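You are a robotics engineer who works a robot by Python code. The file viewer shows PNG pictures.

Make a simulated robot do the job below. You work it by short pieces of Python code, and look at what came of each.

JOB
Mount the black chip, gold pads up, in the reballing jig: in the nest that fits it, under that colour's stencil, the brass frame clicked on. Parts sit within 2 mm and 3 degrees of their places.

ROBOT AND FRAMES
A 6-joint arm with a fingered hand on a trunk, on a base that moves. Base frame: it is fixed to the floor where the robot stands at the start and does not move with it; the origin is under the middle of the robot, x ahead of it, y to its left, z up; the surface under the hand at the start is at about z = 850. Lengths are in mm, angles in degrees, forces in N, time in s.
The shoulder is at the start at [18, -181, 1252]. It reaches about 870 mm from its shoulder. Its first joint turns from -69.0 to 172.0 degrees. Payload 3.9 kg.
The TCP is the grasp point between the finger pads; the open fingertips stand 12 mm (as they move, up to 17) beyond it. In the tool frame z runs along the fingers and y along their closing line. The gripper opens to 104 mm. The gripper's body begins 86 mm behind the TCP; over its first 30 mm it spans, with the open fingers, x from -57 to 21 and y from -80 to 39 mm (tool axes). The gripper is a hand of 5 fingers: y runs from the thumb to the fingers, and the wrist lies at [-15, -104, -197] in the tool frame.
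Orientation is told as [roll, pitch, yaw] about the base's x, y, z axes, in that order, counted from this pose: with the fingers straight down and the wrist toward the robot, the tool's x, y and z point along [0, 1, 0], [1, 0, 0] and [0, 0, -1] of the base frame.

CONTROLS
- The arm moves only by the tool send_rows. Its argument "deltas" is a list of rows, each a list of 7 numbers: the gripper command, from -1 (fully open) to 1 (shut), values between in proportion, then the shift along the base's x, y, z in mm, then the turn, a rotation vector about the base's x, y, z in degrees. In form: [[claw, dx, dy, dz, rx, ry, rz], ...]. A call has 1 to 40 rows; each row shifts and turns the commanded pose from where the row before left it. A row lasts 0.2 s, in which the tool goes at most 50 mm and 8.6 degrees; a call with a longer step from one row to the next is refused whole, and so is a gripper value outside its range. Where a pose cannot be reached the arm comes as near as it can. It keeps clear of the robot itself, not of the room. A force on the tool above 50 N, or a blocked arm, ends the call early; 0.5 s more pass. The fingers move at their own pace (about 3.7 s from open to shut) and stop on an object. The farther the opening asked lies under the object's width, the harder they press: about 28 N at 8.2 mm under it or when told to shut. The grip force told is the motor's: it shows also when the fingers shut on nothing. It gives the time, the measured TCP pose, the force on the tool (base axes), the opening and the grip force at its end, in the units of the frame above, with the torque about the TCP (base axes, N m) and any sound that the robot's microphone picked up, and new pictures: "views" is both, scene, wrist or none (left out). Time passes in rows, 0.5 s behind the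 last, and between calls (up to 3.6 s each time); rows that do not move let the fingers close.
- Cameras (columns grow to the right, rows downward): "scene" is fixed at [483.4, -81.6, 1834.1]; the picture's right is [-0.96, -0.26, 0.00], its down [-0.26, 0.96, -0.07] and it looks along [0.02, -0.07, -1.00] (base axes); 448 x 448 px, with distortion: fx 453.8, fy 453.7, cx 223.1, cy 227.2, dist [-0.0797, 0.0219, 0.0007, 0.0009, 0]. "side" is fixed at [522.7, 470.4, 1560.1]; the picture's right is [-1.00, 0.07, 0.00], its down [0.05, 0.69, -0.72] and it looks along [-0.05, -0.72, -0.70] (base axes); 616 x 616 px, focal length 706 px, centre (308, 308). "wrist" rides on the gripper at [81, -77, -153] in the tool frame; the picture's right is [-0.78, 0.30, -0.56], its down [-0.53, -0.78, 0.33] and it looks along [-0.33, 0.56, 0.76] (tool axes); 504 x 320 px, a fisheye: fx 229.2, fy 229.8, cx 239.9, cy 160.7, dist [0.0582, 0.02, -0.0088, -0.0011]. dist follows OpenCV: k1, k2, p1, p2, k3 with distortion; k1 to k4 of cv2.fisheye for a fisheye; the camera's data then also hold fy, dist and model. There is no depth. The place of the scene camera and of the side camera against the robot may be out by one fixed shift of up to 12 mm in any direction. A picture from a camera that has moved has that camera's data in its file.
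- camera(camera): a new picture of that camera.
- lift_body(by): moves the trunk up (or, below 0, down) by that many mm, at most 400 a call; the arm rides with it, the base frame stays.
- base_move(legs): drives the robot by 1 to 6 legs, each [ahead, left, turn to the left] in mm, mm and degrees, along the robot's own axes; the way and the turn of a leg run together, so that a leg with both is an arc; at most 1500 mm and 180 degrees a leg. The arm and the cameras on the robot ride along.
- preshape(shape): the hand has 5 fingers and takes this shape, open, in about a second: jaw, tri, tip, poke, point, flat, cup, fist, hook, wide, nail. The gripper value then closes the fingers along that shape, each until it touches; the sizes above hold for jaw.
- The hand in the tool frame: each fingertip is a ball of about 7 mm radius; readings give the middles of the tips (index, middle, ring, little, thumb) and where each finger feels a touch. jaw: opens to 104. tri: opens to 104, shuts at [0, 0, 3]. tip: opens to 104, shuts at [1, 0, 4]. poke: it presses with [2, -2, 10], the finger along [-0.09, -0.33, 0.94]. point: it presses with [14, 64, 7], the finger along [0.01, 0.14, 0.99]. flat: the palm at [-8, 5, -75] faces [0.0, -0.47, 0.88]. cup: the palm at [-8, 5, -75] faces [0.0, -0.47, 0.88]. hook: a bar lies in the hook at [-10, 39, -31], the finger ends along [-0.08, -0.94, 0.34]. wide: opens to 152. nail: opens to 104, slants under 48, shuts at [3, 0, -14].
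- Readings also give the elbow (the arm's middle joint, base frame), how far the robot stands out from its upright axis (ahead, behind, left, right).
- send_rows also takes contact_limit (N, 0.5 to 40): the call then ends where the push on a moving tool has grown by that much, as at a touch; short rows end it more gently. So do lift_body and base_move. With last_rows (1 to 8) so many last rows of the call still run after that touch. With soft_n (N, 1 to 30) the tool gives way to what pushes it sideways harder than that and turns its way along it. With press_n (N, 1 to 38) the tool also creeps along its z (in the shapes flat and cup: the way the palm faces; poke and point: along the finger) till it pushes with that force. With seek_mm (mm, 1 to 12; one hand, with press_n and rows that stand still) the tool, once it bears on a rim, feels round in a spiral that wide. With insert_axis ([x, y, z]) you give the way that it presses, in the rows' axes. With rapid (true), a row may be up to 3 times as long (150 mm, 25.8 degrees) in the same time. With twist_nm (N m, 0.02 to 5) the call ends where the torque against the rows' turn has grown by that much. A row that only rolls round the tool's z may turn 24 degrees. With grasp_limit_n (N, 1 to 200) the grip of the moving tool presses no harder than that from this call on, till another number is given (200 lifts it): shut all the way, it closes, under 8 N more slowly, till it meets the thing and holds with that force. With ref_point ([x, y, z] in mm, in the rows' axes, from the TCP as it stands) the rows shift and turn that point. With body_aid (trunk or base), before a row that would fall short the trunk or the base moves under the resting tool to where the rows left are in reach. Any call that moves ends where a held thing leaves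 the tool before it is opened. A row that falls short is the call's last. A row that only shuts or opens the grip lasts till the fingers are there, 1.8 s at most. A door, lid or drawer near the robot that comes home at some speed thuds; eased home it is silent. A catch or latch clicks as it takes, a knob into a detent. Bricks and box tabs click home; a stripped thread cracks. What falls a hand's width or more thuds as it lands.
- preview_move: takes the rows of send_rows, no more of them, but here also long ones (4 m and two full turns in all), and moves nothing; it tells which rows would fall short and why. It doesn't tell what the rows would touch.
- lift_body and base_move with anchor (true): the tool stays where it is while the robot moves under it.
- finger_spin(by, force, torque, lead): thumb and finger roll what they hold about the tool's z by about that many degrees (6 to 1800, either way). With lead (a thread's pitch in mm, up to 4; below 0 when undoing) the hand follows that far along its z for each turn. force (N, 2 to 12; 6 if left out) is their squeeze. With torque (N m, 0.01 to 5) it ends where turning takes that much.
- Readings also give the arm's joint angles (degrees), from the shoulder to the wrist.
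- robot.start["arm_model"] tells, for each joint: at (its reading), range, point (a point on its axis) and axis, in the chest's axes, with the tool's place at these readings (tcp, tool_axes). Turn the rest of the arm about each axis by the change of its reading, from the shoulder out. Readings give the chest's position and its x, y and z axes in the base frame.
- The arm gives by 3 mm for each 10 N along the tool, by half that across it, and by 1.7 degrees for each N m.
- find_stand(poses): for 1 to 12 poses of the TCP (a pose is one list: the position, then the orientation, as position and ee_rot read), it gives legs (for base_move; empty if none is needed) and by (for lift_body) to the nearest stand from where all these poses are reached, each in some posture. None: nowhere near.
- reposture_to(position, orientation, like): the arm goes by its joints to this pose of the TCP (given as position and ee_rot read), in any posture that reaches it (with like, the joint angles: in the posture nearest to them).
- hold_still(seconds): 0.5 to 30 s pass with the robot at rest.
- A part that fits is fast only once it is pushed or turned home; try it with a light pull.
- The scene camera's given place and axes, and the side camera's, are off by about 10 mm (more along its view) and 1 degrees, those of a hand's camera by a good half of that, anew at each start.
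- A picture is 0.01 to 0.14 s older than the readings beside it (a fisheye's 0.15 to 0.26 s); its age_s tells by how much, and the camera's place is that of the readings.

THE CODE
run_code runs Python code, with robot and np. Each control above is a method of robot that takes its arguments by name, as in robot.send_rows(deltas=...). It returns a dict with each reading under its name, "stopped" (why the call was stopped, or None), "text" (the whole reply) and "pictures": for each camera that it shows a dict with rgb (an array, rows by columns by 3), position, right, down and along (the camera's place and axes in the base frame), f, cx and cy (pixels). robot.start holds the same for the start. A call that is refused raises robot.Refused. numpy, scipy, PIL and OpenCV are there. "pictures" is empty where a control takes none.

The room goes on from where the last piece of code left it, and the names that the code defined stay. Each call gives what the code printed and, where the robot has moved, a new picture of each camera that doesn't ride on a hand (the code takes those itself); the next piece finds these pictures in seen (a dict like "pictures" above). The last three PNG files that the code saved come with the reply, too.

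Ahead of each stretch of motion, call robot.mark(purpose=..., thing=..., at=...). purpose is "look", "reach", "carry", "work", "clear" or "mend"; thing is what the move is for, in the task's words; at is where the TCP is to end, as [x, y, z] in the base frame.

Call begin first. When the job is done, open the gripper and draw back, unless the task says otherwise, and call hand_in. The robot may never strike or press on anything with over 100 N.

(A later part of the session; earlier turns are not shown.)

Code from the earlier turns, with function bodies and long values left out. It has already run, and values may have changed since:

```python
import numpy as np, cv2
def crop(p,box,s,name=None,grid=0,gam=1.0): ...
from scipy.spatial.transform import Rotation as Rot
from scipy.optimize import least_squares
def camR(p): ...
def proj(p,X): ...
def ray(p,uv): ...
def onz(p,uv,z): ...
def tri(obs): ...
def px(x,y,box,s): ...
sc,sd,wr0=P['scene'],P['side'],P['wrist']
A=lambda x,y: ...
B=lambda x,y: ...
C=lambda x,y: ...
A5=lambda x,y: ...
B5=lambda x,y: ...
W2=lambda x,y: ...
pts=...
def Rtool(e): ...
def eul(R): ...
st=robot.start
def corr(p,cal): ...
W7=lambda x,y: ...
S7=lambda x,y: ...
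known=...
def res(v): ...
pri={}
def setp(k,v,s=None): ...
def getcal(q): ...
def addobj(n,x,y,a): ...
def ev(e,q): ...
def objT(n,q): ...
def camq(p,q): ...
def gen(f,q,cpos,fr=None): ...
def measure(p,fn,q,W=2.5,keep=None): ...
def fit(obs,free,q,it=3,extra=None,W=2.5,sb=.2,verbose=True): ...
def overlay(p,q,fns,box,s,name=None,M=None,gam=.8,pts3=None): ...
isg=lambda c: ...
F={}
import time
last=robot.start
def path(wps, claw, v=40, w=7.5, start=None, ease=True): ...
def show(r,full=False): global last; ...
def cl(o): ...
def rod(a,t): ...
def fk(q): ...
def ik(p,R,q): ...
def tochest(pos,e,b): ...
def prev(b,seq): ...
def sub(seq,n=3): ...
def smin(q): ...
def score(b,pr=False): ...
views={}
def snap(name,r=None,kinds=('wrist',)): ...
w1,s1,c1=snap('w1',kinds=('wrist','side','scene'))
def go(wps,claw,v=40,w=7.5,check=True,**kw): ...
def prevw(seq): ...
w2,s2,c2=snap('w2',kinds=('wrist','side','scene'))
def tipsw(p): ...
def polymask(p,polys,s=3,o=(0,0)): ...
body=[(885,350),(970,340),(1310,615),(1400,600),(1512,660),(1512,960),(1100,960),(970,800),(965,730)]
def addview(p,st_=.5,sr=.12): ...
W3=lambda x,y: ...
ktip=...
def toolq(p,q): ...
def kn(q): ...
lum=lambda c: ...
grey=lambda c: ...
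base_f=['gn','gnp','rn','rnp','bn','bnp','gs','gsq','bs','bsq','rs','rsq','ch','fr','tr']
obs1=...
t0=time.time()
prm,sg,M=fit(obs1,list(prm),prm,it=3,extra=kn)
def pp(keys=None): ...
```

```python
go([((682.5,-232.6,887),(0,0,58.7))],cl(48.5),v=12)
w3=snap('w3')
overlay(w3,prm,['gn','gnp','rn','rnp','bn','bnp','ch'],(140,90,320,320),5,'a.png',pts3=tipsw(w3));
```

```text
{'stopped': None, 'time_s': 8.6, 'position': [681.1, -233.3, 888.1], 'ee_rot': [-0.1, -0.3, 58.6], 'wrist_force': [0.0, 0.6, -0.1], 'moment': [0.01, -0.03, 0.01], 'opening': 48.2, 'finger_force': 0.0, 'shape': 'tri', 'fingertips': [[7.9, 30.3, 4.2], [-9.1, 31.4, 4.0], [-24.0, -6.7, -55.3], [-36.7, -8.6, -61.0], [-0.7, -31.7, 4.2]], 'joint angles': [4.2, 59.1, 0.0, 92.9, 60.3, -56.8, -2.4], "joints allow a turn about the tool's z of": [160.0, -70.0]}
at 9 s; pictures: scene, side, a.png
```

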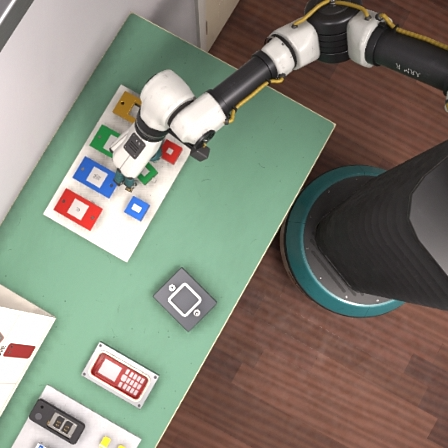

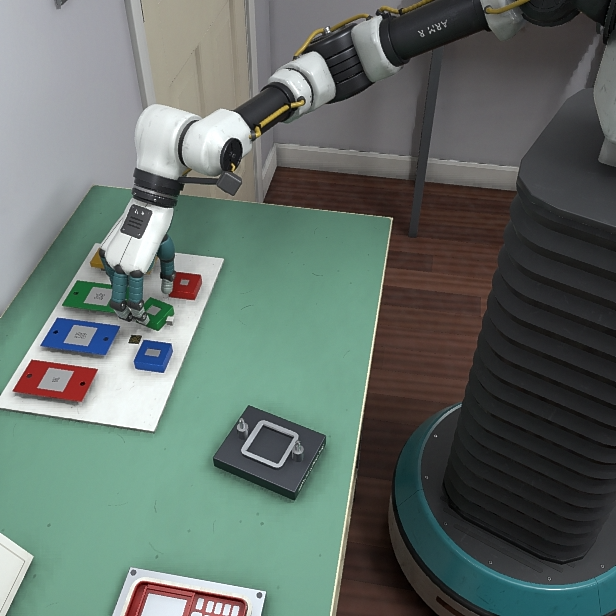

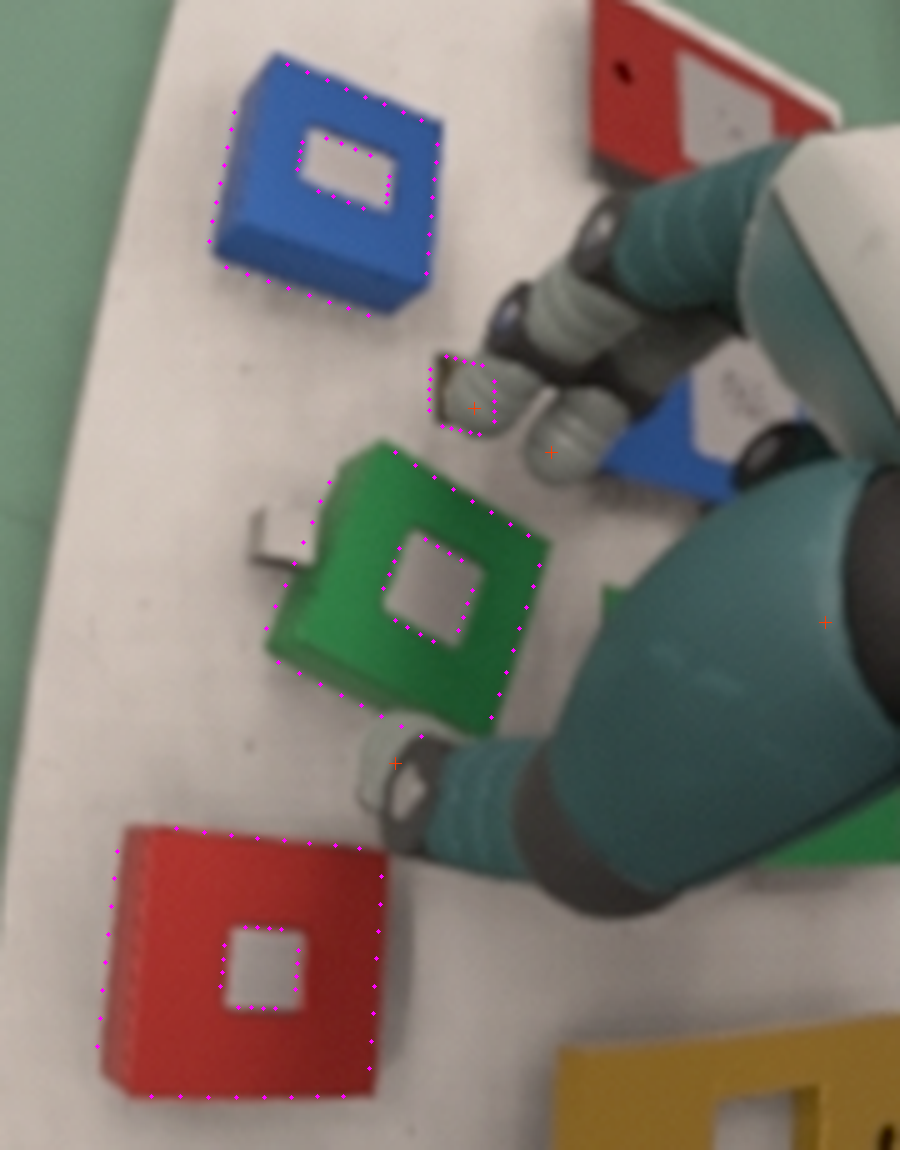

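```python
VK=lambda p:[p['id']+'.'+k for k in('dx','dy','dz','ra','rb','rc')]
def automask(p,rad=11):
    c=camq(p,prm); m=np.zeros(p['rgb'].shape[:2],np.uint8)
    cv2.fillPoly(m,[(np.array(body+[(800,830),(735,790),(745,690),(800,590),(860,540),(780,440),(790,385)])/3).round().astype(np.int32)],1)
    uv=proj(c,tipsw(p))
    for i,b in((0,(262,137)),(1,(280,155)),(4,(262,252))):
        cv2.line(m,tuple(int(v) for v in uv[i].round()),b,1,2*rad+(4 if i==4 else 0))
    p['mask']=cv2.dilate(m,np.ones((5,5)))>0
def loc(p,feats,more=[],W=4,ex=None):
    global prm,sg,M
    if 'mask' not in p: automask(p)
    if VK(p)[0] not in prm: addview(p,.6,.2)
    o=[(p,f) if isinstance(f,str) else ((p,*f) if isinstance(f[0],str) else f) for f in feats]
    prm,sg,M=fit(o,VK(p)+more,prm,it=1,W=W,verbose=False,extra=ex)
    prm,sg,M=fit(o,VK(p)+more,prm,it=3,extra=ex)
    R,t=toolq(p,prm); print('tool',t,eul(R),'read',p['tcp'],eul(p['Rt'])); pp(VK(p)+more); return R,t
for v in(w1,w2,wr0):
    for k in VK(v)[3:5]: pri[k]=(0,.2)
loc(w3,['gn','gnp','rn','rnp','bn','bnp','tr'])
obs1+=[(w3,f) for f in['gn','gnp','rn','rnp','bn','bnp','tr']]
Z5=lambda x,y:px(x,y,(140,90),5)
ktip+=[(w3,w3,0,Z5(480,402),1.),(w3,w3,1,Z5(560,451),1.),(w3,w3,4,Z5(397,762),1.3)]
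ktip=[(a,b,c,d,max(e,1.)) for a,b,c,d,e in ktip]
obs1=[o for o in obs1 if o[1] not in('fr','jg')]
prm,sg,M=fit(obs1,list(prm),prm,it=2,extra=kn,verbose=False); pp(); print(toolq(w3,prm)[1],eul(toolq(w3,prm)[0]))
```

```text
w3/gn:n7,0.14,b-0.16 w3/gnp:n16,0.14,b0.11 w3/rn:n13,0.10,b-0.22 w3/rnp:n16,0.09,b0.10 w3/bn:n26,0.16,b-0.17 w3/bnp:n16,0.10,b0.16 w3/tr:n25,0.11,b0.14
tool [ 680.88 -233.24  886.59] [ 0.02 -0.2  58.55] read [ 681.1 -233.3  888.1] [-0.1 -0.3 58.6]
w3.dx=-0.22(0.08) w3.dy=0.06(0.05) w3.dz=-1.51(0.15) w3.ra=-0.02(0.08) w3.rb=0.16(0.10) w3.rc=-0.05(0.04)
c0=12.98(2.86) c1=-11.48(2.78) c2=-15.48(2.19) c3=-0.44(0.16) c4=1.45(0.17) c5=0.28(0.18) c6=-4.23(2.32) c7=10.93(1.79) c8=-0.48(1.82) c9=0.11(0.06) c10=0.29(0.07) c11=-0.00(0.18) c12=-4.08(0.67) c13=2.67(0.61) c14=1.12(0.83) c15=-0.32(0.12) c16=0.16(0.12) c17=-0.11(0.18) zt=858.06(0.90) hn=14.79(0.12) wn=39.10(0.18) zs=868.89(0.90) ls=91.52(0.35) ws=53.32(0.31) sq=34.51(0.24) zf=874.60(4.00) tf=8.00(4.00) lf=91.00(4.00) wf=53.00(4.00) zj=873.09(1.64) hj=18.00(3.00) lj=104.00(4.00) wj=84.00(4.00) pd=36.00(4.00) hs=16.70(4.00) rs=6.50(4.00) pg=15.84(0.25) pr=11.92(0.22) pbl=18.95(0.29) pbw=12.23(0.31) cl=14.60(0.37) cw=14.72(0.37) hc=1.27(0.25) rh=2.70(4.00) lt=327.95(0.85) wt=208.81(0.58) ro=53.33(0.37) hr=4.70(1.41) ri=42.10(0.38) gn.x=682.27(0.69) gn.y=-232.79(0.53) gn.a=-31.26(0.28) rn.x=642.80(0.73) rn.y=-288.81(0.58) rn.a=-13.99(0.24) bn.x=676.30(0.68) bn.y=-153.22(0.51) bn.a=-13.94(0.26) ch.x=705.52(0.70) ch.y=-192.05(0.53) ch.a=-9.89(0.93) gs.x=762.26(0.80) gs.y=-270.61(0.65) gs.a=-13.87(0.24) bs.x=776.68(0.78) bs.y=-194.44(0.64) bs.a=-13.94(0.25) rs.x=795.56(0.84) rs.y=-118.01(0.68) rs.a=-13.95(0.24) fr.x=734.20(50.00) fr.y=-351.00(50.00) fr.a=-13.80(50.00) jg.x=527.04(0.89) jg.y=2.42(0.77) jg.a=-29.29(0.23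) tr.x=728.26(0.73) tr.y=-222.10(0.58) tr.a=76.13(0.19) w0.dx=-0.35(0.74) w0.dy=-2.60(0.91) w0.dz=0.43(0.42) w0.ra=0.10(0.12) w0.rb=-0.04(0.12) w0.rc=0.08(0.09) w1.dx=0.06(0.46) w1.dy=-0.09(0.46) w1.dz=-0.29(0.44) w1.ra=-0.04(0.13) w1.rb=-0.07(0.13) w1.rc=-0.01(0.08) w2.dx=0.08(0.37) w2.dy=0.12(0.37) w2.dz=0.35(0.43) w2.ra=0.02(0.12) w2.rb=-0.07(0.12) w2.rc=-0.02(0.08) hi=3.78(1.41) w3.dx=-0.22(0.38) w3.dy=0.06(0.38) w3.dz=-1.24(0.49) w3.ra=0.03(0.12) w3.rb=0.08(0.13) w3.rc=-0.03(0.09)
[ 680.88 -233.24  886.86] [-0.02 -0.28 58.57]
at 9 s; pictures: none, as the robot has not moved
```

```python
def rel(d,claw,n=1,rot=(0,0,0)): return [[float(claw),*[float(x)/n for x in d],*[float(x)/n for x in rot]] for i in range(n)]
show(robot.send_rows(deltas=rel((1.4,.4,-6),cl(48.5),1,(0,.2,.15))+rel((0,0,-8),cl(48.5),2),contact_limit=5))
if last['stopped'] is None:
    show(robot.send_rows(deltas=rel((0,0,0),cl(28),2),grasp_limit_n=12),True)
w4,s4=snap('w4',kinds=('wrist','side'))
loc(w4,['rn','rnp','bn','bnp','tr'])
overlay(w4,prm,['gn','gnp','rn','rnp','bn','bnp','ch'],(160,100,300,290),6,'a.png',pts3=tipsw(w4));overlay(s4,prm,['gn','gnp'],(100,260,210,360),8,'b.png',pts3=tipsw(s4));
```

```text
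{'stopped': None, 'time_s': 9.8, 'position': [683.1, -234.0, 874.7], 'ee_rot': [-0.1, -0.3, 58.6], 'wrist_force': [0.5, 0.2, 0.6], 'moment': [-0.01, 0.01, 0.0], 'opening': 48.2, 'finger_force': 0.1, 'shape': 'tri', 'fingertips': [[7.9, 30.3, 4.2], [-9.1, 31.4, 4.0], [-24.0, -6.7, -55.3], [-36.7, -8.6, -61.0], [-0.7, -31.7, 4.2]], 'joint angles': [4.9, 56.8, 0.0, 91.0, 59.2, -56.6, -4.4], "joints allow a turn about the tool's z of": [160.0, -60.0]}
time_s: 11.4
position: [683.2, -233.9, 874.8]
ee_rot: [0.0, -0.3, 58.5]
wrist_force: [-0.2, 0.9, 0.9]
mean force: [0.0, 0.15, 0.05]
moment: [-0.02, 0.02, 0.02]
opening: 34.7
finger_force: 11.6
shape: tri
fingertips: [[8.9, 22.6, 4.5], [-8.3, 24.8, 3.7], [-24.9, -6.9, -61.7], [-36.9, -7.5, -68.0], [-0.5, -26.6, 2.8]]
touch: [[9.0, 19.5, 3.8], [-8.2, 20.2, 4.2], -, -, [-0.4, -20.9, 3.9]]
joint angles: [4.9, 56.8, 0.0, 91.0, 59.2, -56.7, -4.3]
elbow: [395.8, -525.8, 1073.2]
joints allow a turn about the tool's z of: [160.0, -60.0]
trunk travel left (down, up): [-356.0, 101.0]
robot x, y, heading: [-11.3, -309.5, 54.4]
stands out: [530.0, 315.0, 284.0, 582.0]
chest position: [-21.5, -326.5, 1252.6]
chest axes: [[0.5876, 0.8086, -0.0288], [-0.8089, 0.5879, 0.0041], [0.0203, 0.0209, 0.9996]]
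w4/rn:n14,0.10,b-0.14 w4/rnp:n16,0.08,b0.08 w4/bn:n26,0.18,b-0.12 w4/bnp:n16,0.17,b0.16 w4/tr:n20,0.11,b0.21
tool [ 682.63 -234.32  875.51] [ 0.09 -0.3  58.45] read [ 683.2 -233.9  874.8] [ 0.  -0.3 58.5]
w4.dx=-0.57(0.07) w4.dy=-0.42(0.05) w4.dz=0.71(0.18) w4.ra=0.04(0.09) w4.rb=0.08(0.15) w4.rc=-0.05(0.04)
at 11 s; pictures: scene, side, a.png, b.png
```

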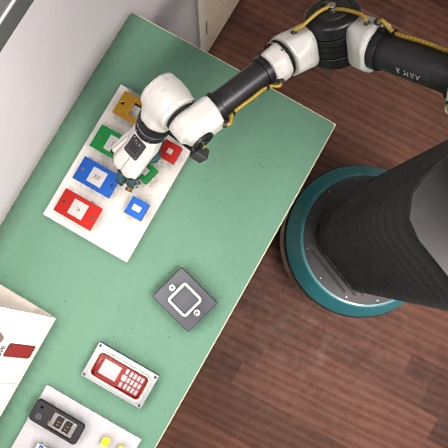

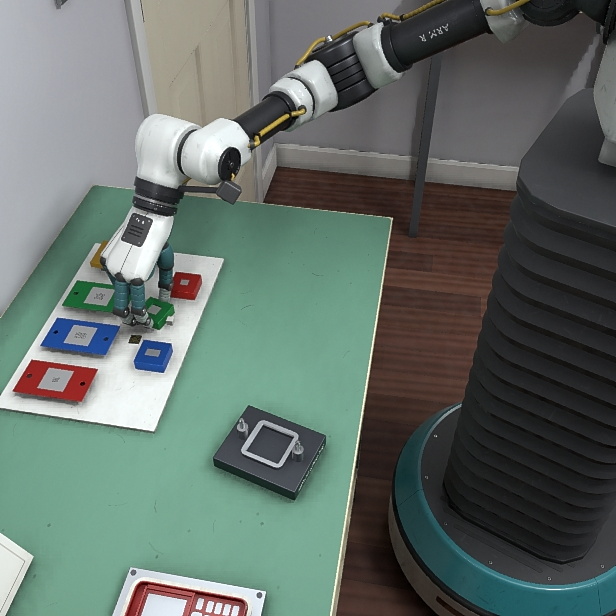

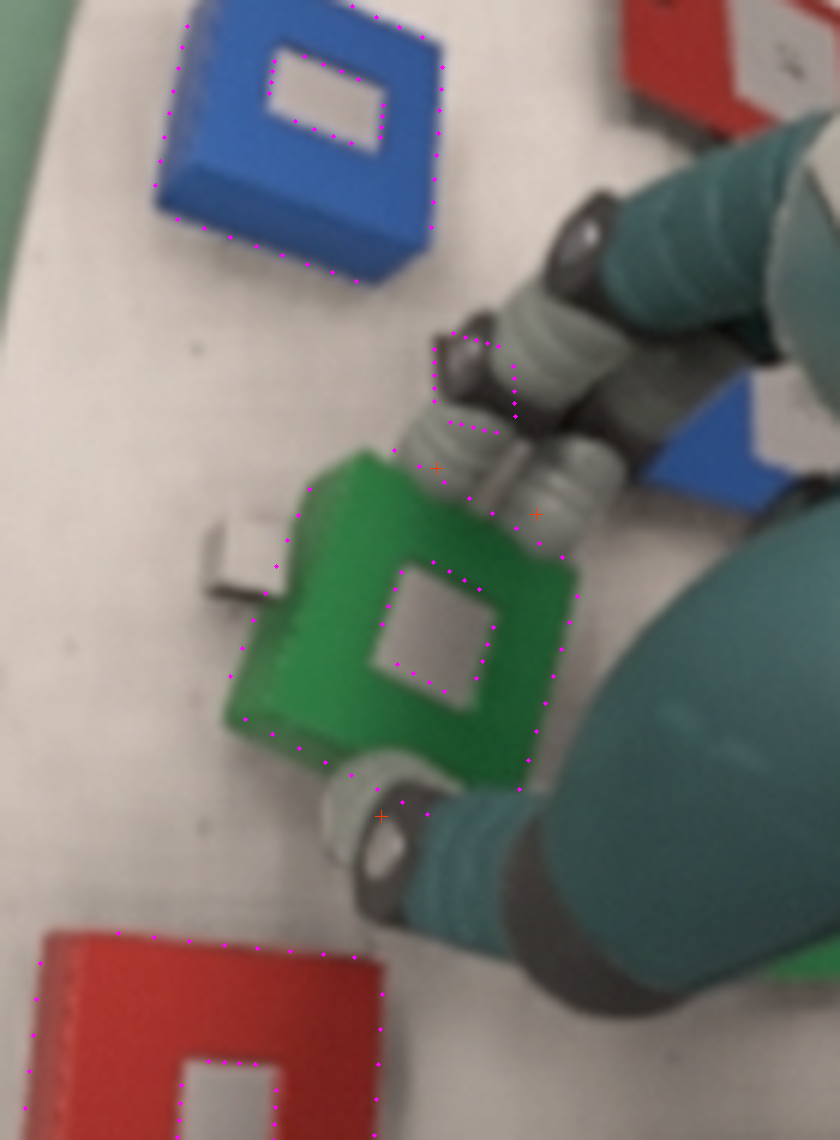

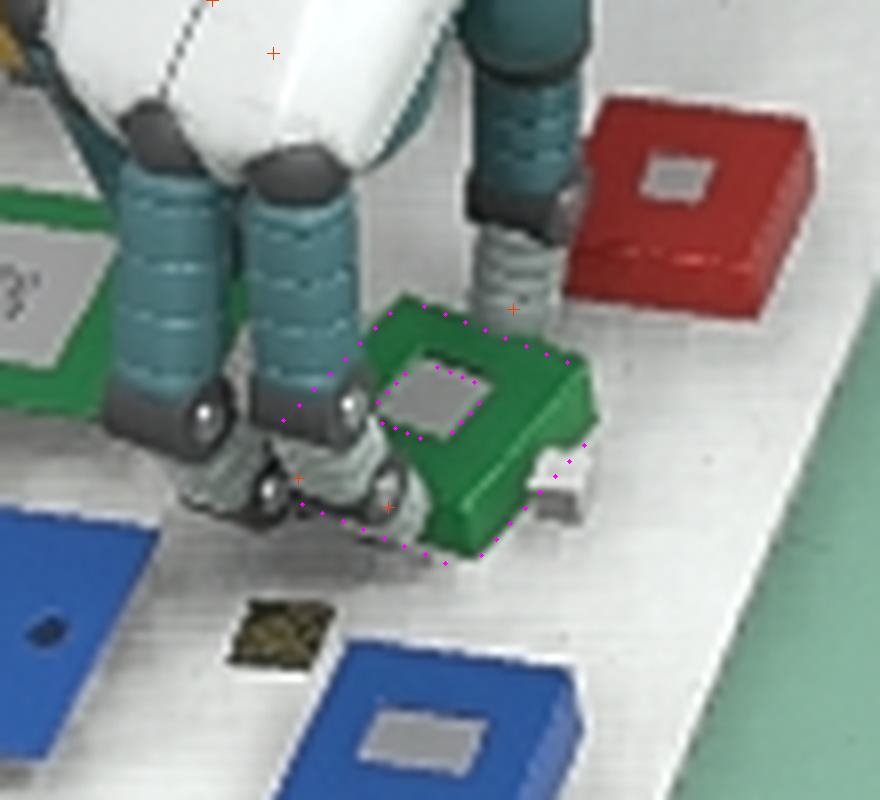

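```python
robot.mark(purpose='carry',thing='green nest',at=[527,2.5,890])
go([((682.5,-233,905),(0,0,58.7))],cl(28),v=12)
tc=last.get('touch'); print(tc)
if last['stopped'] is None and last['opening']>33.5:
    go([((640,-172,927),(0,0,59.2)),((540,-15,931),(0,0,60.5)),((527.3,2.8,913),(0,0,60.7))],cl(28),v=32)
w5,s5,c5=snap('w5',kinds=('wrist','side','scene'))
overlay(w5,prm,['jg','jro','jri','p1','p2'],(130,110,310,300),6,'a.png',pts3=tipsw(w5));overlay(s5,prm,['jro','jri','p1','p2'],(205,375,335,505),8,'b.png',pts3=tipsw(s5));
```

```text
{'stopped': None, 'time_s': 12.8, 'position': [682.1, -232.6, 903.8], 'ee_rot': [0.2, 0.5, 58.8], 'wrist_force': [-0.2, -0.4, -1.3], 'moment': [-0.02, 0.01, -0.01], 'opening': 34.6, 'finger_force': 11.2, 'shape': 'tri', 'fingertips': [[8.8, 23.7, 3.5], [-9.2, 24.2, 4.1], [-25.9, -5.1, -65.3], [-36.5, -5.2, -70.4], [-0.5, -26.6, 2.8]], 'touch': [[8.7, 19.0, 3.9], [-9.1, 18.3, 4.0], None, None, [1.5, -21.8, 4.4]], 'joint angles': [5.2, 60.7, 0.0, 93.7, 62.0, -58.8, -1.9], "joints allow a turn about the tool's z of": [140.0, -70.0]}
[[8.7, 19.0, 3.9], [-9.1, 18.3, 4.0], None, None, [1.5, -21.8, 4.4]]
{'stopped': None, 'time_s': 15.6, 'position': [527.9, 2.4, 912.9], 'ee_rot': [-0.1, -0.2, 60.7], 'wrist_force': [0.5, -0.2, -0.5], 'moment': [0.0, -0.02, 0.02], 'opening': 34.6, 'finger_force': 11.9, 'shape': 'tri', 'fingertips': [[9.0, 22.3, 3.8], [-9.4, 24.3, 3.4], [-25.9, -5.1, -65.3], [-36.5, -5.2, -70.4], [-0.5, -26.6, 2.8]], 'touch': [[7.7, 19.1, 3.6], [-8.4, 18.9, 4.7], None, None, [-0.2, -20.8, 4.3]], 'joint angles': [28.1, 6.8, 0.0, 97.3, 10.5, -86.7, -4.8], "joints allow a turn about the tool's z of": [130.0, -110.0]}
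at 16 s; pictures: scene, side, a.png, b.png
```

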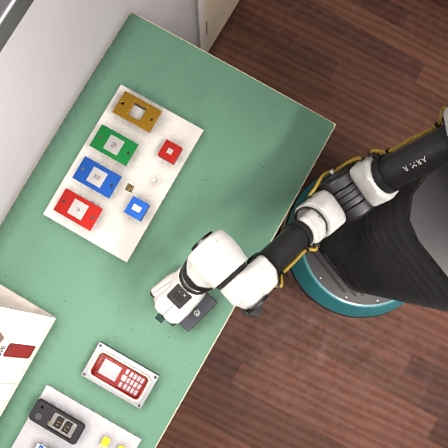

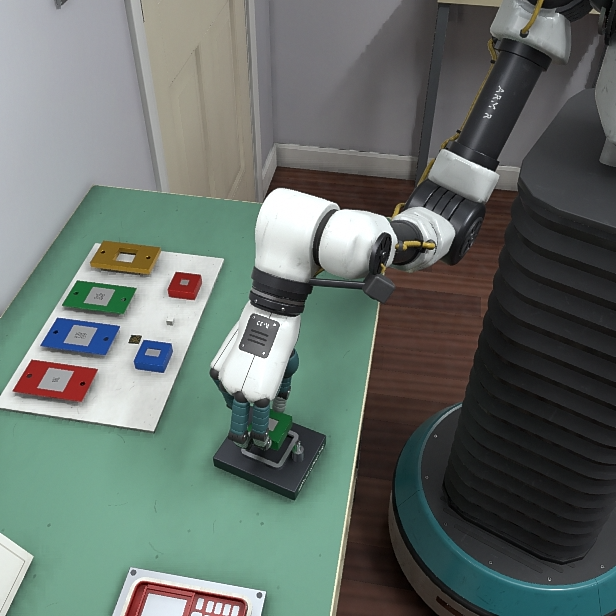

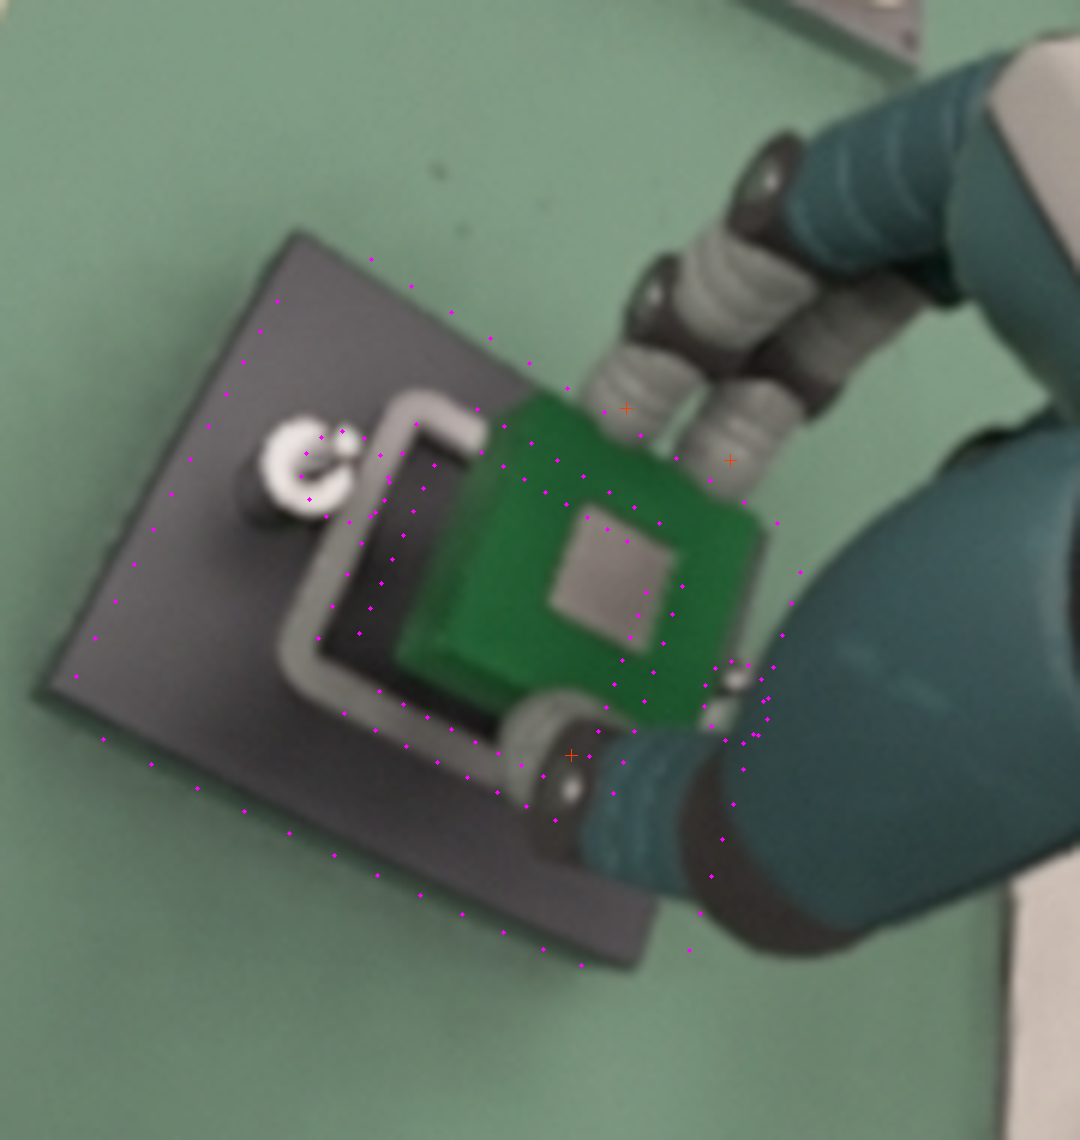

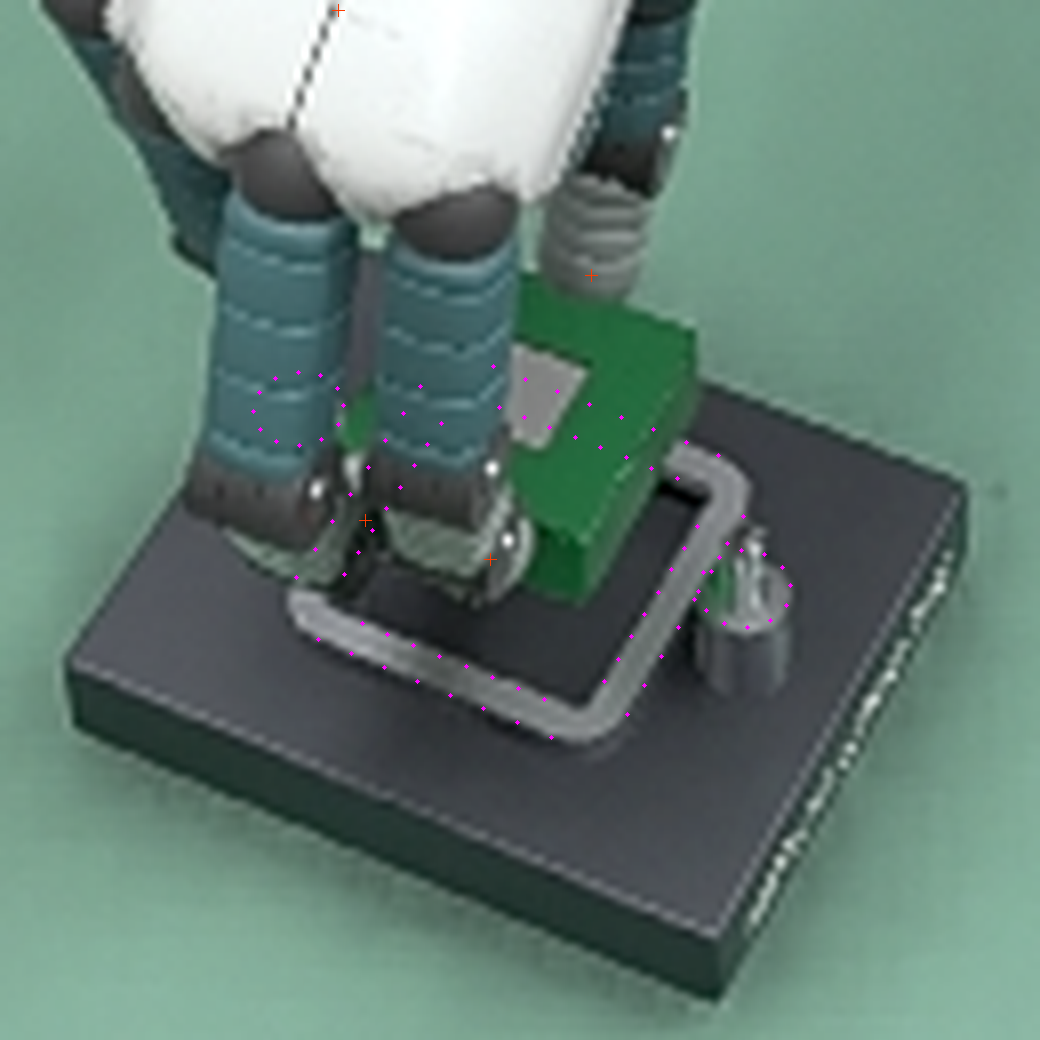

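```python
print([(k,v['age_s']) for k,v in views.items()])
rr=robot.camera(camera='wrist'); print(rr['text'])
w5b=snap('w5b')
overlay(w5b,prm,['jg','jro','jri','p1','p2'],(130,110,310,300),6,'a.png',pts3=tipsw(w5));
```

```text
[('w1', 0.191), ('w1_side', 0.074), ('w1_scene', 0.074), ('w2', 0.172), ('w2_side', 0.088), ('w2_scene', 0.088), ('w3', 0.169), ('w4', 0.176), ('w4_side', 0.093), ('w5', 0.178), ('w5_side', 0.095), ('w5_scene', 0.095)]
taken
at 16 s; pictures: a.png
```

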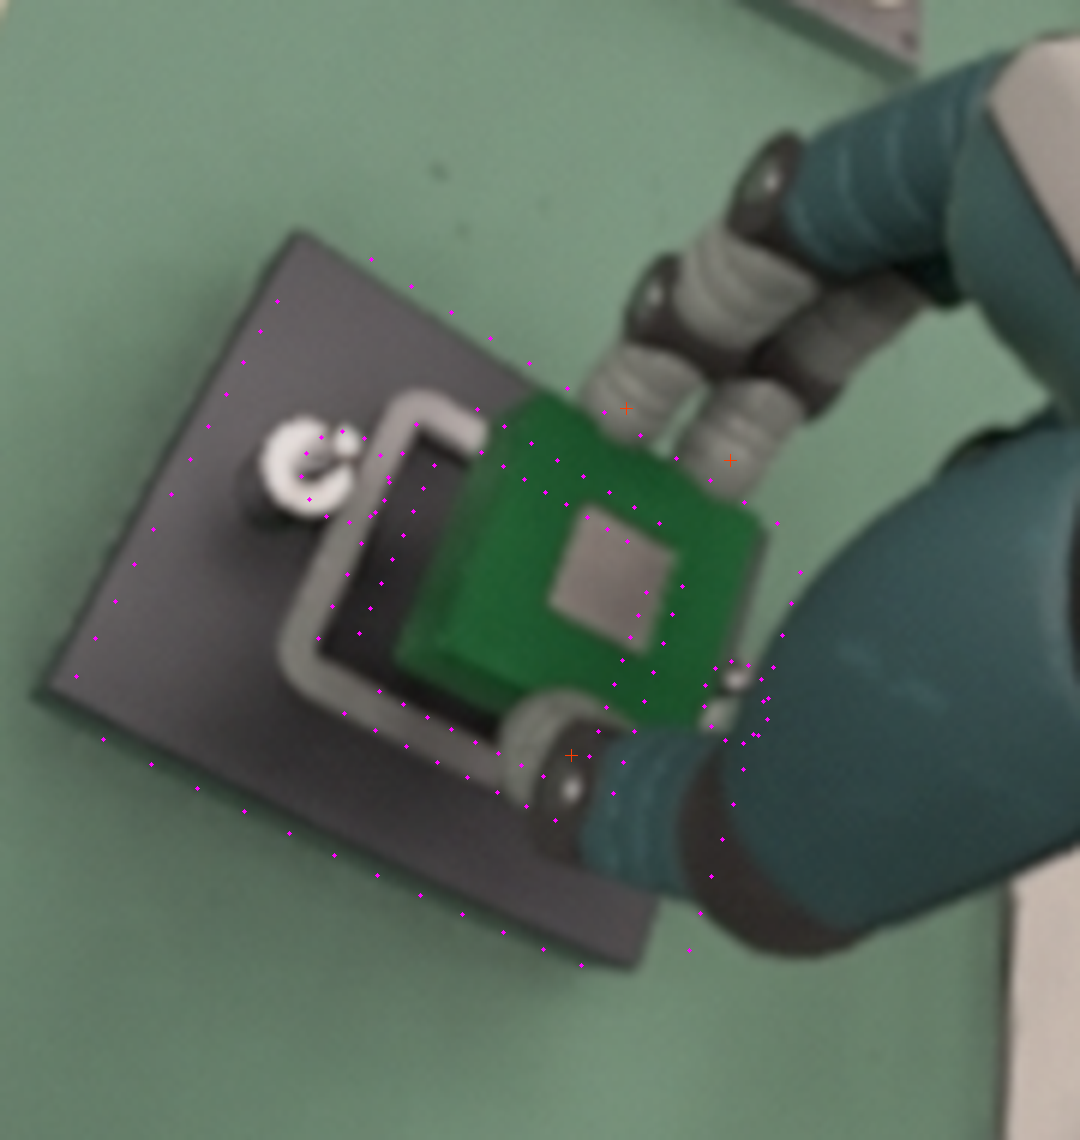

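```python
for v in(wr0,w1,w2,w3,w4,w5,w5b): print(v['id'],(v['position']-v['tcp'])@v['Rt'],np.round(v['along']@v['Rt']*100,2))
def addheld(n,pos,a,st_=3):
    addobj(n,pos[0],pos[1],a); setp(n+'.z',pos[2],5); setp(n+'.rx',0,st_); setp(n+'.ry',0,st_)
Z6=lambda x,y:px(x,y,(130,110),6); S8=lambda x,y:px(x,y,(205,375),8)
addview(w5,4,.6); addheld('h5',(527,2,910),-29.3)
def opt(o,loc_,q): R,t=objT(o,q); return R@np.array([ev(e,q) for e in loc_])+t
hl=lambda k,s:(lambda q:s*q[k]/2); ng=lambda k:(lambda q:-q[k])
setp('ht',30,4)
jp=[(w5,'jg',(hl('lj',-1),hl('wj',1),0),Z6(298,226)),(w5,'jg',(hl('lj',-1),hl('wj',-1),0),Z6(50,683)),(w5,'jg',(hl('lj',1),hl('wj',-1),0),Z6(637,966)),(w5,'jg',(ng('pd'),0,'hs'),Z6(308,467)),(w5,'jg',(ng('pd'),0,'ht'),Z6(346,442)),(w5,'jg',('pd',0,'ht'),Z6(737,679)),
(sd,'jg',(hl('lj',-1),hl('wj',1),0),C(718,778)),(sd,'jg',(hl('lj',-1),hl('wj',-1),0),C(968,322)),(sd,'jg',(hl('lj',1),hl('wj',-1),0),C(350,78)),(sd,'jg',(hl('lj',1),hl('wj',1),0),C(65,497)),(sd,'jg',('pd',0,'hs'),C(300,258)),(sd,'jg',(ng('pd'),0,'hs'),C(745,438)),(sd,'jg',('pd',0,'ht'),C(291,192)),(sd,'jg',(ng('pd'),0,'ht'),C(744,375)),
(w5,'h5',(0,0,0),Z6(614,580)),(w5,'h5',(hl('wn',-1),hl('wn',1),0),Z6(545,388)),(w5,'h5',(hl('wn',1),hl('wn',1),0),Z6(768,513)),(w5,'h5',(hl('wn',-1),hl('wn',-1),ng('hn')),Z6(392,661)),
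(s5,'h5',(hl('wn',-1),hl('wn',1),0),S8(580,538)),(s5,'h5',(hl('wn',-1),hl('wn',-1),0),S8(697,330)),(s5,'h5',(hl('wn',-1),hl('wn',1),ng('hn')),S8(581,604)),(s5,'h5',(hl('pg',-1),hl('pg',-1),0),S8(590,368)),(s5,'h5',(hl('pg',-1),hl('pg',1),0),S8(542,452))]
def pres(q,L): return np.concatenate([(proj(camq(p,q),opt(o,l,q))[0]-uv)/.35 for p,o,l,uv in L])
def pfit(L,free,ex=None):
    global prm,sg
    q=dict(prm)
    def rs(v):
        q.update(zip(free,v)); return np.r_[pres(q,L),[(q[k]-pri[k][0])/pri[k][1] for k in free],ex(q) if ex else []]
    s=least_squares(rs,[q[k] for k in free]); q.update(zip(free,s.x)); prm=q; sg=dict(zip(free,np.sqrt(np.diag(np.linalg.pinv(s.jac.T@s.jac))))); pp(free); print((pres(q,L)*.35).round(1))
HK=lambda n:[n+'.'+k for k in('x','y','z','a','rx','ry')]
pfit(jp,VK(w5)+HK('h5')+['lj','wj','zj','hs','ht','pd'])
print(toolq(w5,prm)[1],eul(toolq(w5,prm)[0])); pp(['jg.x','jg.y','jg.a'])
overlay(w5,prm,['jg','jro','jri','p1','p2','tr','bn'],(0,0,504,320),3,'a.png');
```

```text
w0 [  80.97  -75.93 -152.39] [-33.52  55.66  76.02]
w1 [  80.59  -78.58 -153.48] [-33.5  55.7  76. ]
w2 [  80.05  -77.27 -152.53] [-33.63  55.52  76.06]
w3 [  79.79  -75.71 -154.34] [-33.54  55.34  76.24]
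w4 [  80.17  -75.66 -152.6 ] [-33.52  55.53  76.12]
w5 [  81.65  -76.63 -153.11] [-33.56  55.35  76.22]
w5b [  81.65  -76.63 -153.11] [-33.56  55.35  76.22]
w5.dx=2.30(0.37) w5.dy=-2.06(0.24) w5.dz=4.25(0.64) w5.ra=-1.23(0.31) w5.rb=-1.58(0.38) w5.rc=-0.30(0.17) h5.x=527.18(0.19) h5.y=-0.01(0.21) h5.z=913.87(0.39) h5.a=-27.28(0.44) h5.rx=2.82(0.97) h5.ry=-3.37(0.81) lj=104.34(0.35) wj=83.20(0.35) zj=871.97(0.31) hs=15.42(0.49) ht=29.37(0.42) pd=36.02(0.16)
[ 0.3 -0.5 -0.   0.2 -0.2  0.2  0.3  0.1  0.4  0.5  1.4  0.6  0.  -0.4 -0.   0.4 -0.4  0.4  0.1  0.  -0.   0.1 -0.   0.1  0.4  1.1  0.   0.8 -0.4 -0.5 -0.9
 -0.4 -1.   0.1  0.2 -0.3 -0.2 -0.3 -0.2  0.5 -1.  -0.6 -0.4 -0.7 -0.5 -1.1]
[530.2    0.34 917.15] [-2.08  0.1  60.4 ]
jg.x=527.04(0.00) jg.y=2.42(0.00) jg.a=-29.29(0.00)
at 16 s; pictures: a.png
```

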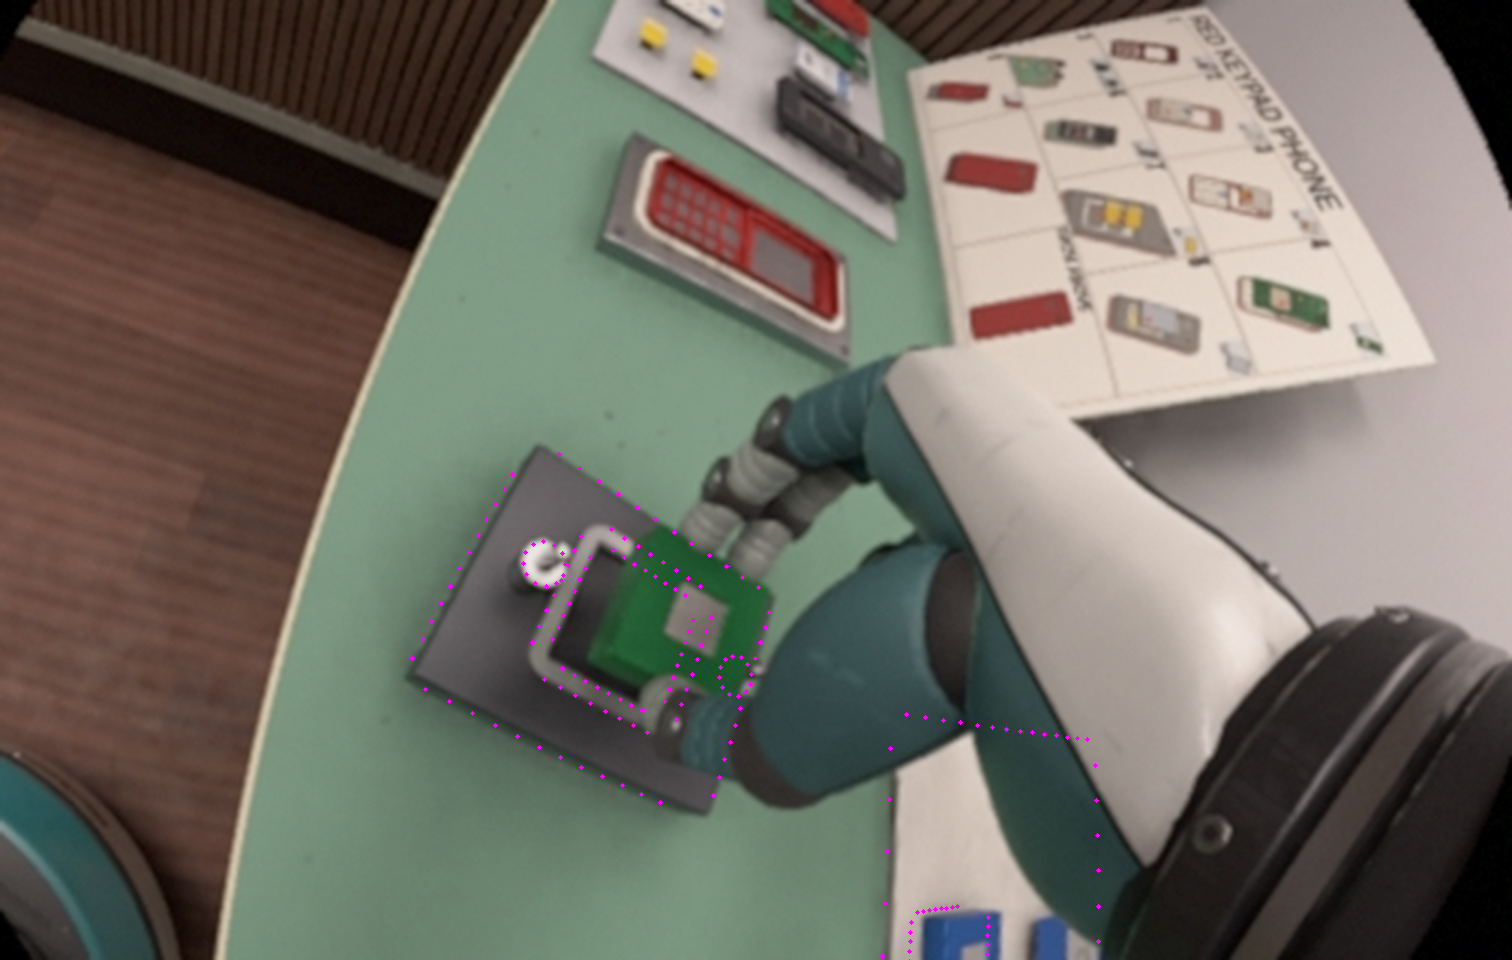

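```python
_camq=camq
def camq(p,q):
    c=_camq(p,q); k=p['kind']
    if k+'.f' in q:
        g=1+q[k+'.f']/100; c['fy']=c.get('fy',c['f'])*g; c['f']=c['f']*g; c['cx']=c['cx']+q[k+'.u']; c['cy']=c['cy']+q[k+'.v']
        if 'dist' in c: d=np.array(c['dist'],float); d[0]+=q[k+'.k']/100; c['dist']=d
    return c
for k in('wrist','scene'): setp(k+'.f',0,.5);setp(k+'.u',0,1.5);setp(k+'.v',0,1.5);setp(k+'.k',0,.5)
F['h5']=dict(o='h5',t='r',l='wn',w='wn',z=0,zb=ng('hn'),ci=isg,co=lambda c:~isg(c)); F['h5p']=dict(o='h5',t='r',l='pg',w='pg',z=0,n=4,e=.5,co=isg,ci=grey)
polymask(w5,[[(500,690),(620,690),(720,730),(800,560),(1080,400),(1080,900),(850,960),(660,900),(530,860)],[(580,330),(990,50),(1080,300),(760,500),(580,420)]],6,(130,110))
m=w5['mask']; polymask(w5,[body+[(760,780),(800,600)]]); w5['mask']|=m
polymask(s5,[[(190,520),(150,0),(700,0),(640,300),(520,270),(505,470),(540,560),(480,610),(300,590)]],8,(205,375))
notg=lambda c:~(c[:,1]>1.25*c[:,0])
for f in('jro','jri'): F[f]['ci']=notg;F[f]['co']=notg
obs2=obs1+[(w4,f) for f in['rn','rnp','bn','bnp','tr']]+[(w5,f) for f in['tr','bn','bs','h5','h5p']]+[(w5,'jro',[2,3]),(s5,'h5'),(s5,'h5p')]
jp2=jp+[(sc,'jg',(hl('lj',a),hl('wj',b),0),pts[k][0]) for k,a,b in(('jigA',1,-1),('jigB',1,1))]+[(sc,'jg',('pd',0,'hs'),pts['pin1'][0]),(sc,'jg',(ng('pd'),0,'hs'),pts['pin2'][0])]
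T10=lambda x,y:px(x,y,(115,125),10)
jp2+=[(w1,'jg',(ng('pd'),0,'hs'),T10(322,298)),(w1,'jg',('pd',0,'hs'),T10(732,499)),(w1,'jg',(hl('lj',-1),hl('wj',1),0),T10(316,82)),(w1,'jg',(hl('lj',1),hl('wj',1),0),T10(852,355))]
for v in(wr0,w1,w2,w3,w4,w5):
    for k in VK(v)[:3]: pri[k]=(0,2.)
    for k in VK(v)[3:]: pri[k]=(0,.35)
for k in VK(w5): prm[k]*=.5
unused=['zf','tf','lf','wf','hj','rs','rh','fr.x','fr.y','fr.a']
free=[k for k in prm if k not in unused]
ex=lambda q:np.r_[kn(q),pres(q,jp2)*.7]
t0=time.time()
prm,sg,M=fit([o for o in obs2 if o[0] is w5 and o[1] in('tr','bn','bs')],VK(w5)+HK('h5'),prm,it=2,W=5,extra=ex,verbose=False)
prm,sg,M=fit(obs2,free,prm,it=2,extra=ex); pp(); print(time.time()-t0); print((pres(prm,jp2)*.35).round(1),kn(prm).round(1))
overlay(w5,prm,['jg','jro','jri','p1','p2','h5','h5p'],(130,110,310,300),6,'a.png',M);overlay(s5,prm,['jro','jri','p1','p2','h5','h5p'],(205,375,335,505),8,'b.png',M);
```

```text
scene/gn:n32,0.14,b-0.07 scene/gnp:n16,0.06,b0.01 scene/rn:n32,0.09,b0.07 scene/rnp:n16,0.05,b-0.04 scene/bn:n32,0.10,b-0.08 scene/bnp:n16,0.10,b-0.18 scene/gs:n32,0.12,b-0.02 scene/gsq:n32,0.06,b-0.00 scene/bs:n32,0.08,b-0.05 scene/bsq:n32,0.06,b-0.00 scene/rs:n32,0.12,b-0.05 scene/rsq:n32,0.07,b-0.02 scene/ch:n20,0.08,b-0.11 scene/tr:n51,0.09,b-0.01 side/gn:n29,0.12,b-0.00 side/gnp:n16,0.08,b0.06 side/rn:n32,0.11,b0.03 side/rnp:n16,0.09,b0.01 side/bn:n32,0.15,b0.01 side/bnp:n16,0.11,b0.06 side/gs:n24,0.19,b0.14 side/gsq:n32,0.11,b-0.03 side/bs:n24,0.14,b0.14 side/bsq:n32,0.11,b-0.03 side/rs:n24,0.17,b0.18 side/rsq:n32,0.12,b-0.07 side/ch:n20,0.10,b0.05 side/tr:n47,0.14,b-0.03 w0/gn:n30,0.12,b0.14 w0/gnp:n16,0.06,b-0.06 w0/rn:n29,0.09,b0.13 w0/rnp:n16,0.08,b-0.19 w0/bn:n32,0.13,b0.07 w0/bnp:n16,0.05,b-0.12 w0/gs:n10,0.13,b0.11 w0/gsq:n32,0.09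,b-0.12 w0/bs:n24,0.32,b0.21 w0/bsq:n32,0.09,b-0.15 w0/rs:n25,0.33,b0.21 w0/rsq:n32,0.21,b-0.12 w0/ch:n20,0.07,b0.12 w0/tr:n37,0.13,b-0.13 w1/gn:n13,0.10,b0.14 w1/gnp:n16,0.13,b-0.09 w1/rn:n13,0.09,b0.18 w1/gs:n15,0.09,b0.06 w1/gsq:n32,0.06,b-0.13 w1/bs:n5,0.08,b0.10 w1/tr:n14,0.07,b-0.09 w2/gn:n14,0.06,b-0.00 w2/gnp:n16,0.08,b0.06 w2/rn:n18,0.08,b-0.04 w2/rnp:n16,0.06,b-0.02 w2/bn:n31,0.11,b-0.03 w2/bnp:n16,0.08,b0.05 w2/bsq:n3,0.04,b-0.10 w2/rs:n14,0.16,b0.18 w2/rsq:n10,0.18,b-0.06 w2/ch:n19,0.10,b-0.06 w2/tr:n25,0.10,b0.14 scene/jro:n32,0.19,b-0.04 scene/jri:n32,0.08,b-0.03 side/jro:n32,0.15,b0.23 side/jri:n32,0.14,b0.30 w0/jro:n27,0.15,b-0.08 w0/jri:n32,0.16,b0.09 w1/jro:n32,0.25,b0.05 w1/jri:n32,0.06,b0.00 w3/gn:n7,0.07,b-0.09 w3/gnp:n16,0.14,b0.09 w3/rn:n15,0.09,b-0.12 w3/rnp:n16,0.08,b0.02 w3/bn:n26,0.16,b-0.09 w3/bnp:n16,0.10,b0.09 w3/tr:n26,0.10,b0.16 w4/rn:n14,0.09,b-0.11 w4/rnp:n16,0.08,b0.05 w4/bn:n26,0.18,b-0.08 w4/bnp:n16,0.16,b0.13 w4/tr:n20,0.11,b0.17 w5/bn:n15,0.11,b-0.08 w5/h5:n13,0.24,b-0.29 w5/h5p:n16,0.11,b0.35 w5/jro:n14,0.24,b-0.18 w5_side/h5:n7,0.49,b-0.45 w5_side/h5p:n5,0.39,b-0.20
c0=12.22(4.06) c1=-10.67(3.57) c2=-9.43(5.88) c3=-0.41(0.19) c4=1.42(0.23) c5=0.38(0.25) c6=-5.79(3.24) c7=14.27(2.90) c8=2.18(2.77) c9=0.14(0.06) c10=0.30(0.07) c11=0.10(0.25) c12=-3.80(0.81) c13=3.42(0.86) c14=2.14(1.04) c15=-0.22(0.25) c16=0.30(0.21) c17=-0.39(0.27) zt=857.01(1.14) hn=14.79(0.12) wn=39.43(0.21) zs=867.80(1.13) ls=91.93(0.47) ws=53.54(0.36) sq=34.67(0.27) zf=874.60(0.00) tf=8.00(0.00) lf=91.00(0.00) wf=53.00(0.00) zj=870.63(1.22) hj=18.00(0.00) lj=104.41(0.64) wj=83.63(0.63) pd=36.19(0.27) hs=15.67(0.78) rs=6.50(0.00) pg=15.95(0.23) pr=11.94(0.19) pbl=18.98(0.26) pbw=12.21(0.28) cl=14.71(0.38) cw=14.83(0.37) hc=1.15(0.26) rh=2.70(0.00) lt=329.36(1.39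) wt=209.72(0.91) ro=53.85(0.39) hr=6.38(0.52) ri=42.31(0.41) gn.x=682.58(1.12) gn.y=-232.15(1.03) gn.a=-31.12(0.32) rn.x=643.04(1.14) rn.y=-288.48(1.08) rn.a=-13.90(0.29) bn.x=676.45(1.10) bn.y=-152.26(0.99) bn.a=-13.87(0.30) ch.x=705.88(1.15) ch.y=-191.23(1.04) ch.a=-9.78(0.94) gs.x=763.03(1.33) gs.y=-270.07(1.23) gs.a=-13.80(0.30) bs.x=777.40(1.31) bs.y=-193.52(1.20) bs.a=-13.85(0.30) rs.x=796.27(1.39) rs.y=-116.67(1.27) rs.a=-13.87(0.30) fr.x=734.20(0.00) fr.y=-351.00(0.00) fr.a=-13.80(0.00) jg.x=526.16(1.32) jg.y=3.92(1.22) jg.a=-29.15(0.27) tr.x=728.75(1.21) tr.y=-221.32(1.11) tr.a=76.23(0.25) w0.dx=-0.11(1.14) w0.dy=-1.80(1.24) w0.dz=-0.08(1.00) w0.ra=0.14(0.18) w0.rb=-0.08(0.17) w0.rc=0.03(0.15) w1.dx=-0.61(1.12) w1.dy=1.11(1.13) w1.dz=-0.69(1.04) w1.ra=0.19(0.20) w1.rb=0.03(0.19) w1.rc=0.03(0.15) w2.dx=-0.08(0.94) w2.dy=0.73(0.96) w2.dz=0.20(0.85) w2.ra=0.10(0.17) w2.rb=0.01(0.17) w2.rc=-0.04(0.15) hi=5.45(0.52) w3.dx=-0.41(0.95) w3.dy=0.55(0.97) w3.dz=-1.42(0.87) w3.ra=0.12(0.17) w3.rb=0.16(0.18) w3.rc=-0.06(0.15) w4.dx=-0.82(0.96) w4.dy=0.03(0.98) w4.dz=0.63(0.89) w4.ra=0.09(0.18) w4.rb=0.14(0.22) w4.rc=-0.09(0.15) w5.dx=2.30(1.32) w5.dy=-0.76(1.18) w5.dz=0.23(1.00) w5.ra=-0.54(0.38) w5.rb=-0.52(0.35) w5.rc=0.04(0.17) h5.x=526.17(1.33) h5.y=0.87(1.22) h5.a=-27.53(0.51) h5.z=911.68(1.13) h5.rx=2.85(0.89) h5.ry=-3.57(0.57) ht=29.05(1.10) wrist.f=-0.47(0.27) wrist.u=-1.48(0.89) wrist.v=-0.94(0.91) wrist.k=-0.15(0.14) scene.f=0.26(0.52) scene.u=-0.28(1.43) scene.v=0.00(1.43) scene.k=-0.03(0.46)
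18.98985767364502
[ 1.2 -1.1 -0.   0.1  1.5  1.   0.7 -0.6  0.4 -0.3  3.1  0.5 -0.1 -0.2 -0.1  0.5 -0.2  0.7  0.3  0.4  0.   0.3  0.   0.3  0.4  1.6  0.1  1.3 -0.  -0.2 -0.8
 -0.7  0.2  0.3 -0.1  0.1 -0.2  0.2  0.1  1.  -1.  -0.1 -0.2 -0.2 -0.3 -0.6 -0.6  0.7 -0.4  0.3 -0.   0.3  0.   0.1  0.1  0.1 -0.3  0.2  0.2  0.3 -0.3  0.7] [ 0.1 -0.5  0.3 -1.2  0.9  1.1 -0.8 -0.2  0.1 -2.6 -0.6  0.  -0.3 -0.4  0.3 -0.1  0.6 -0.2 -0.5  1.1 -1.2  0.1  0.1  0.1]
at 16 s; pictures: a.png, b.png
```

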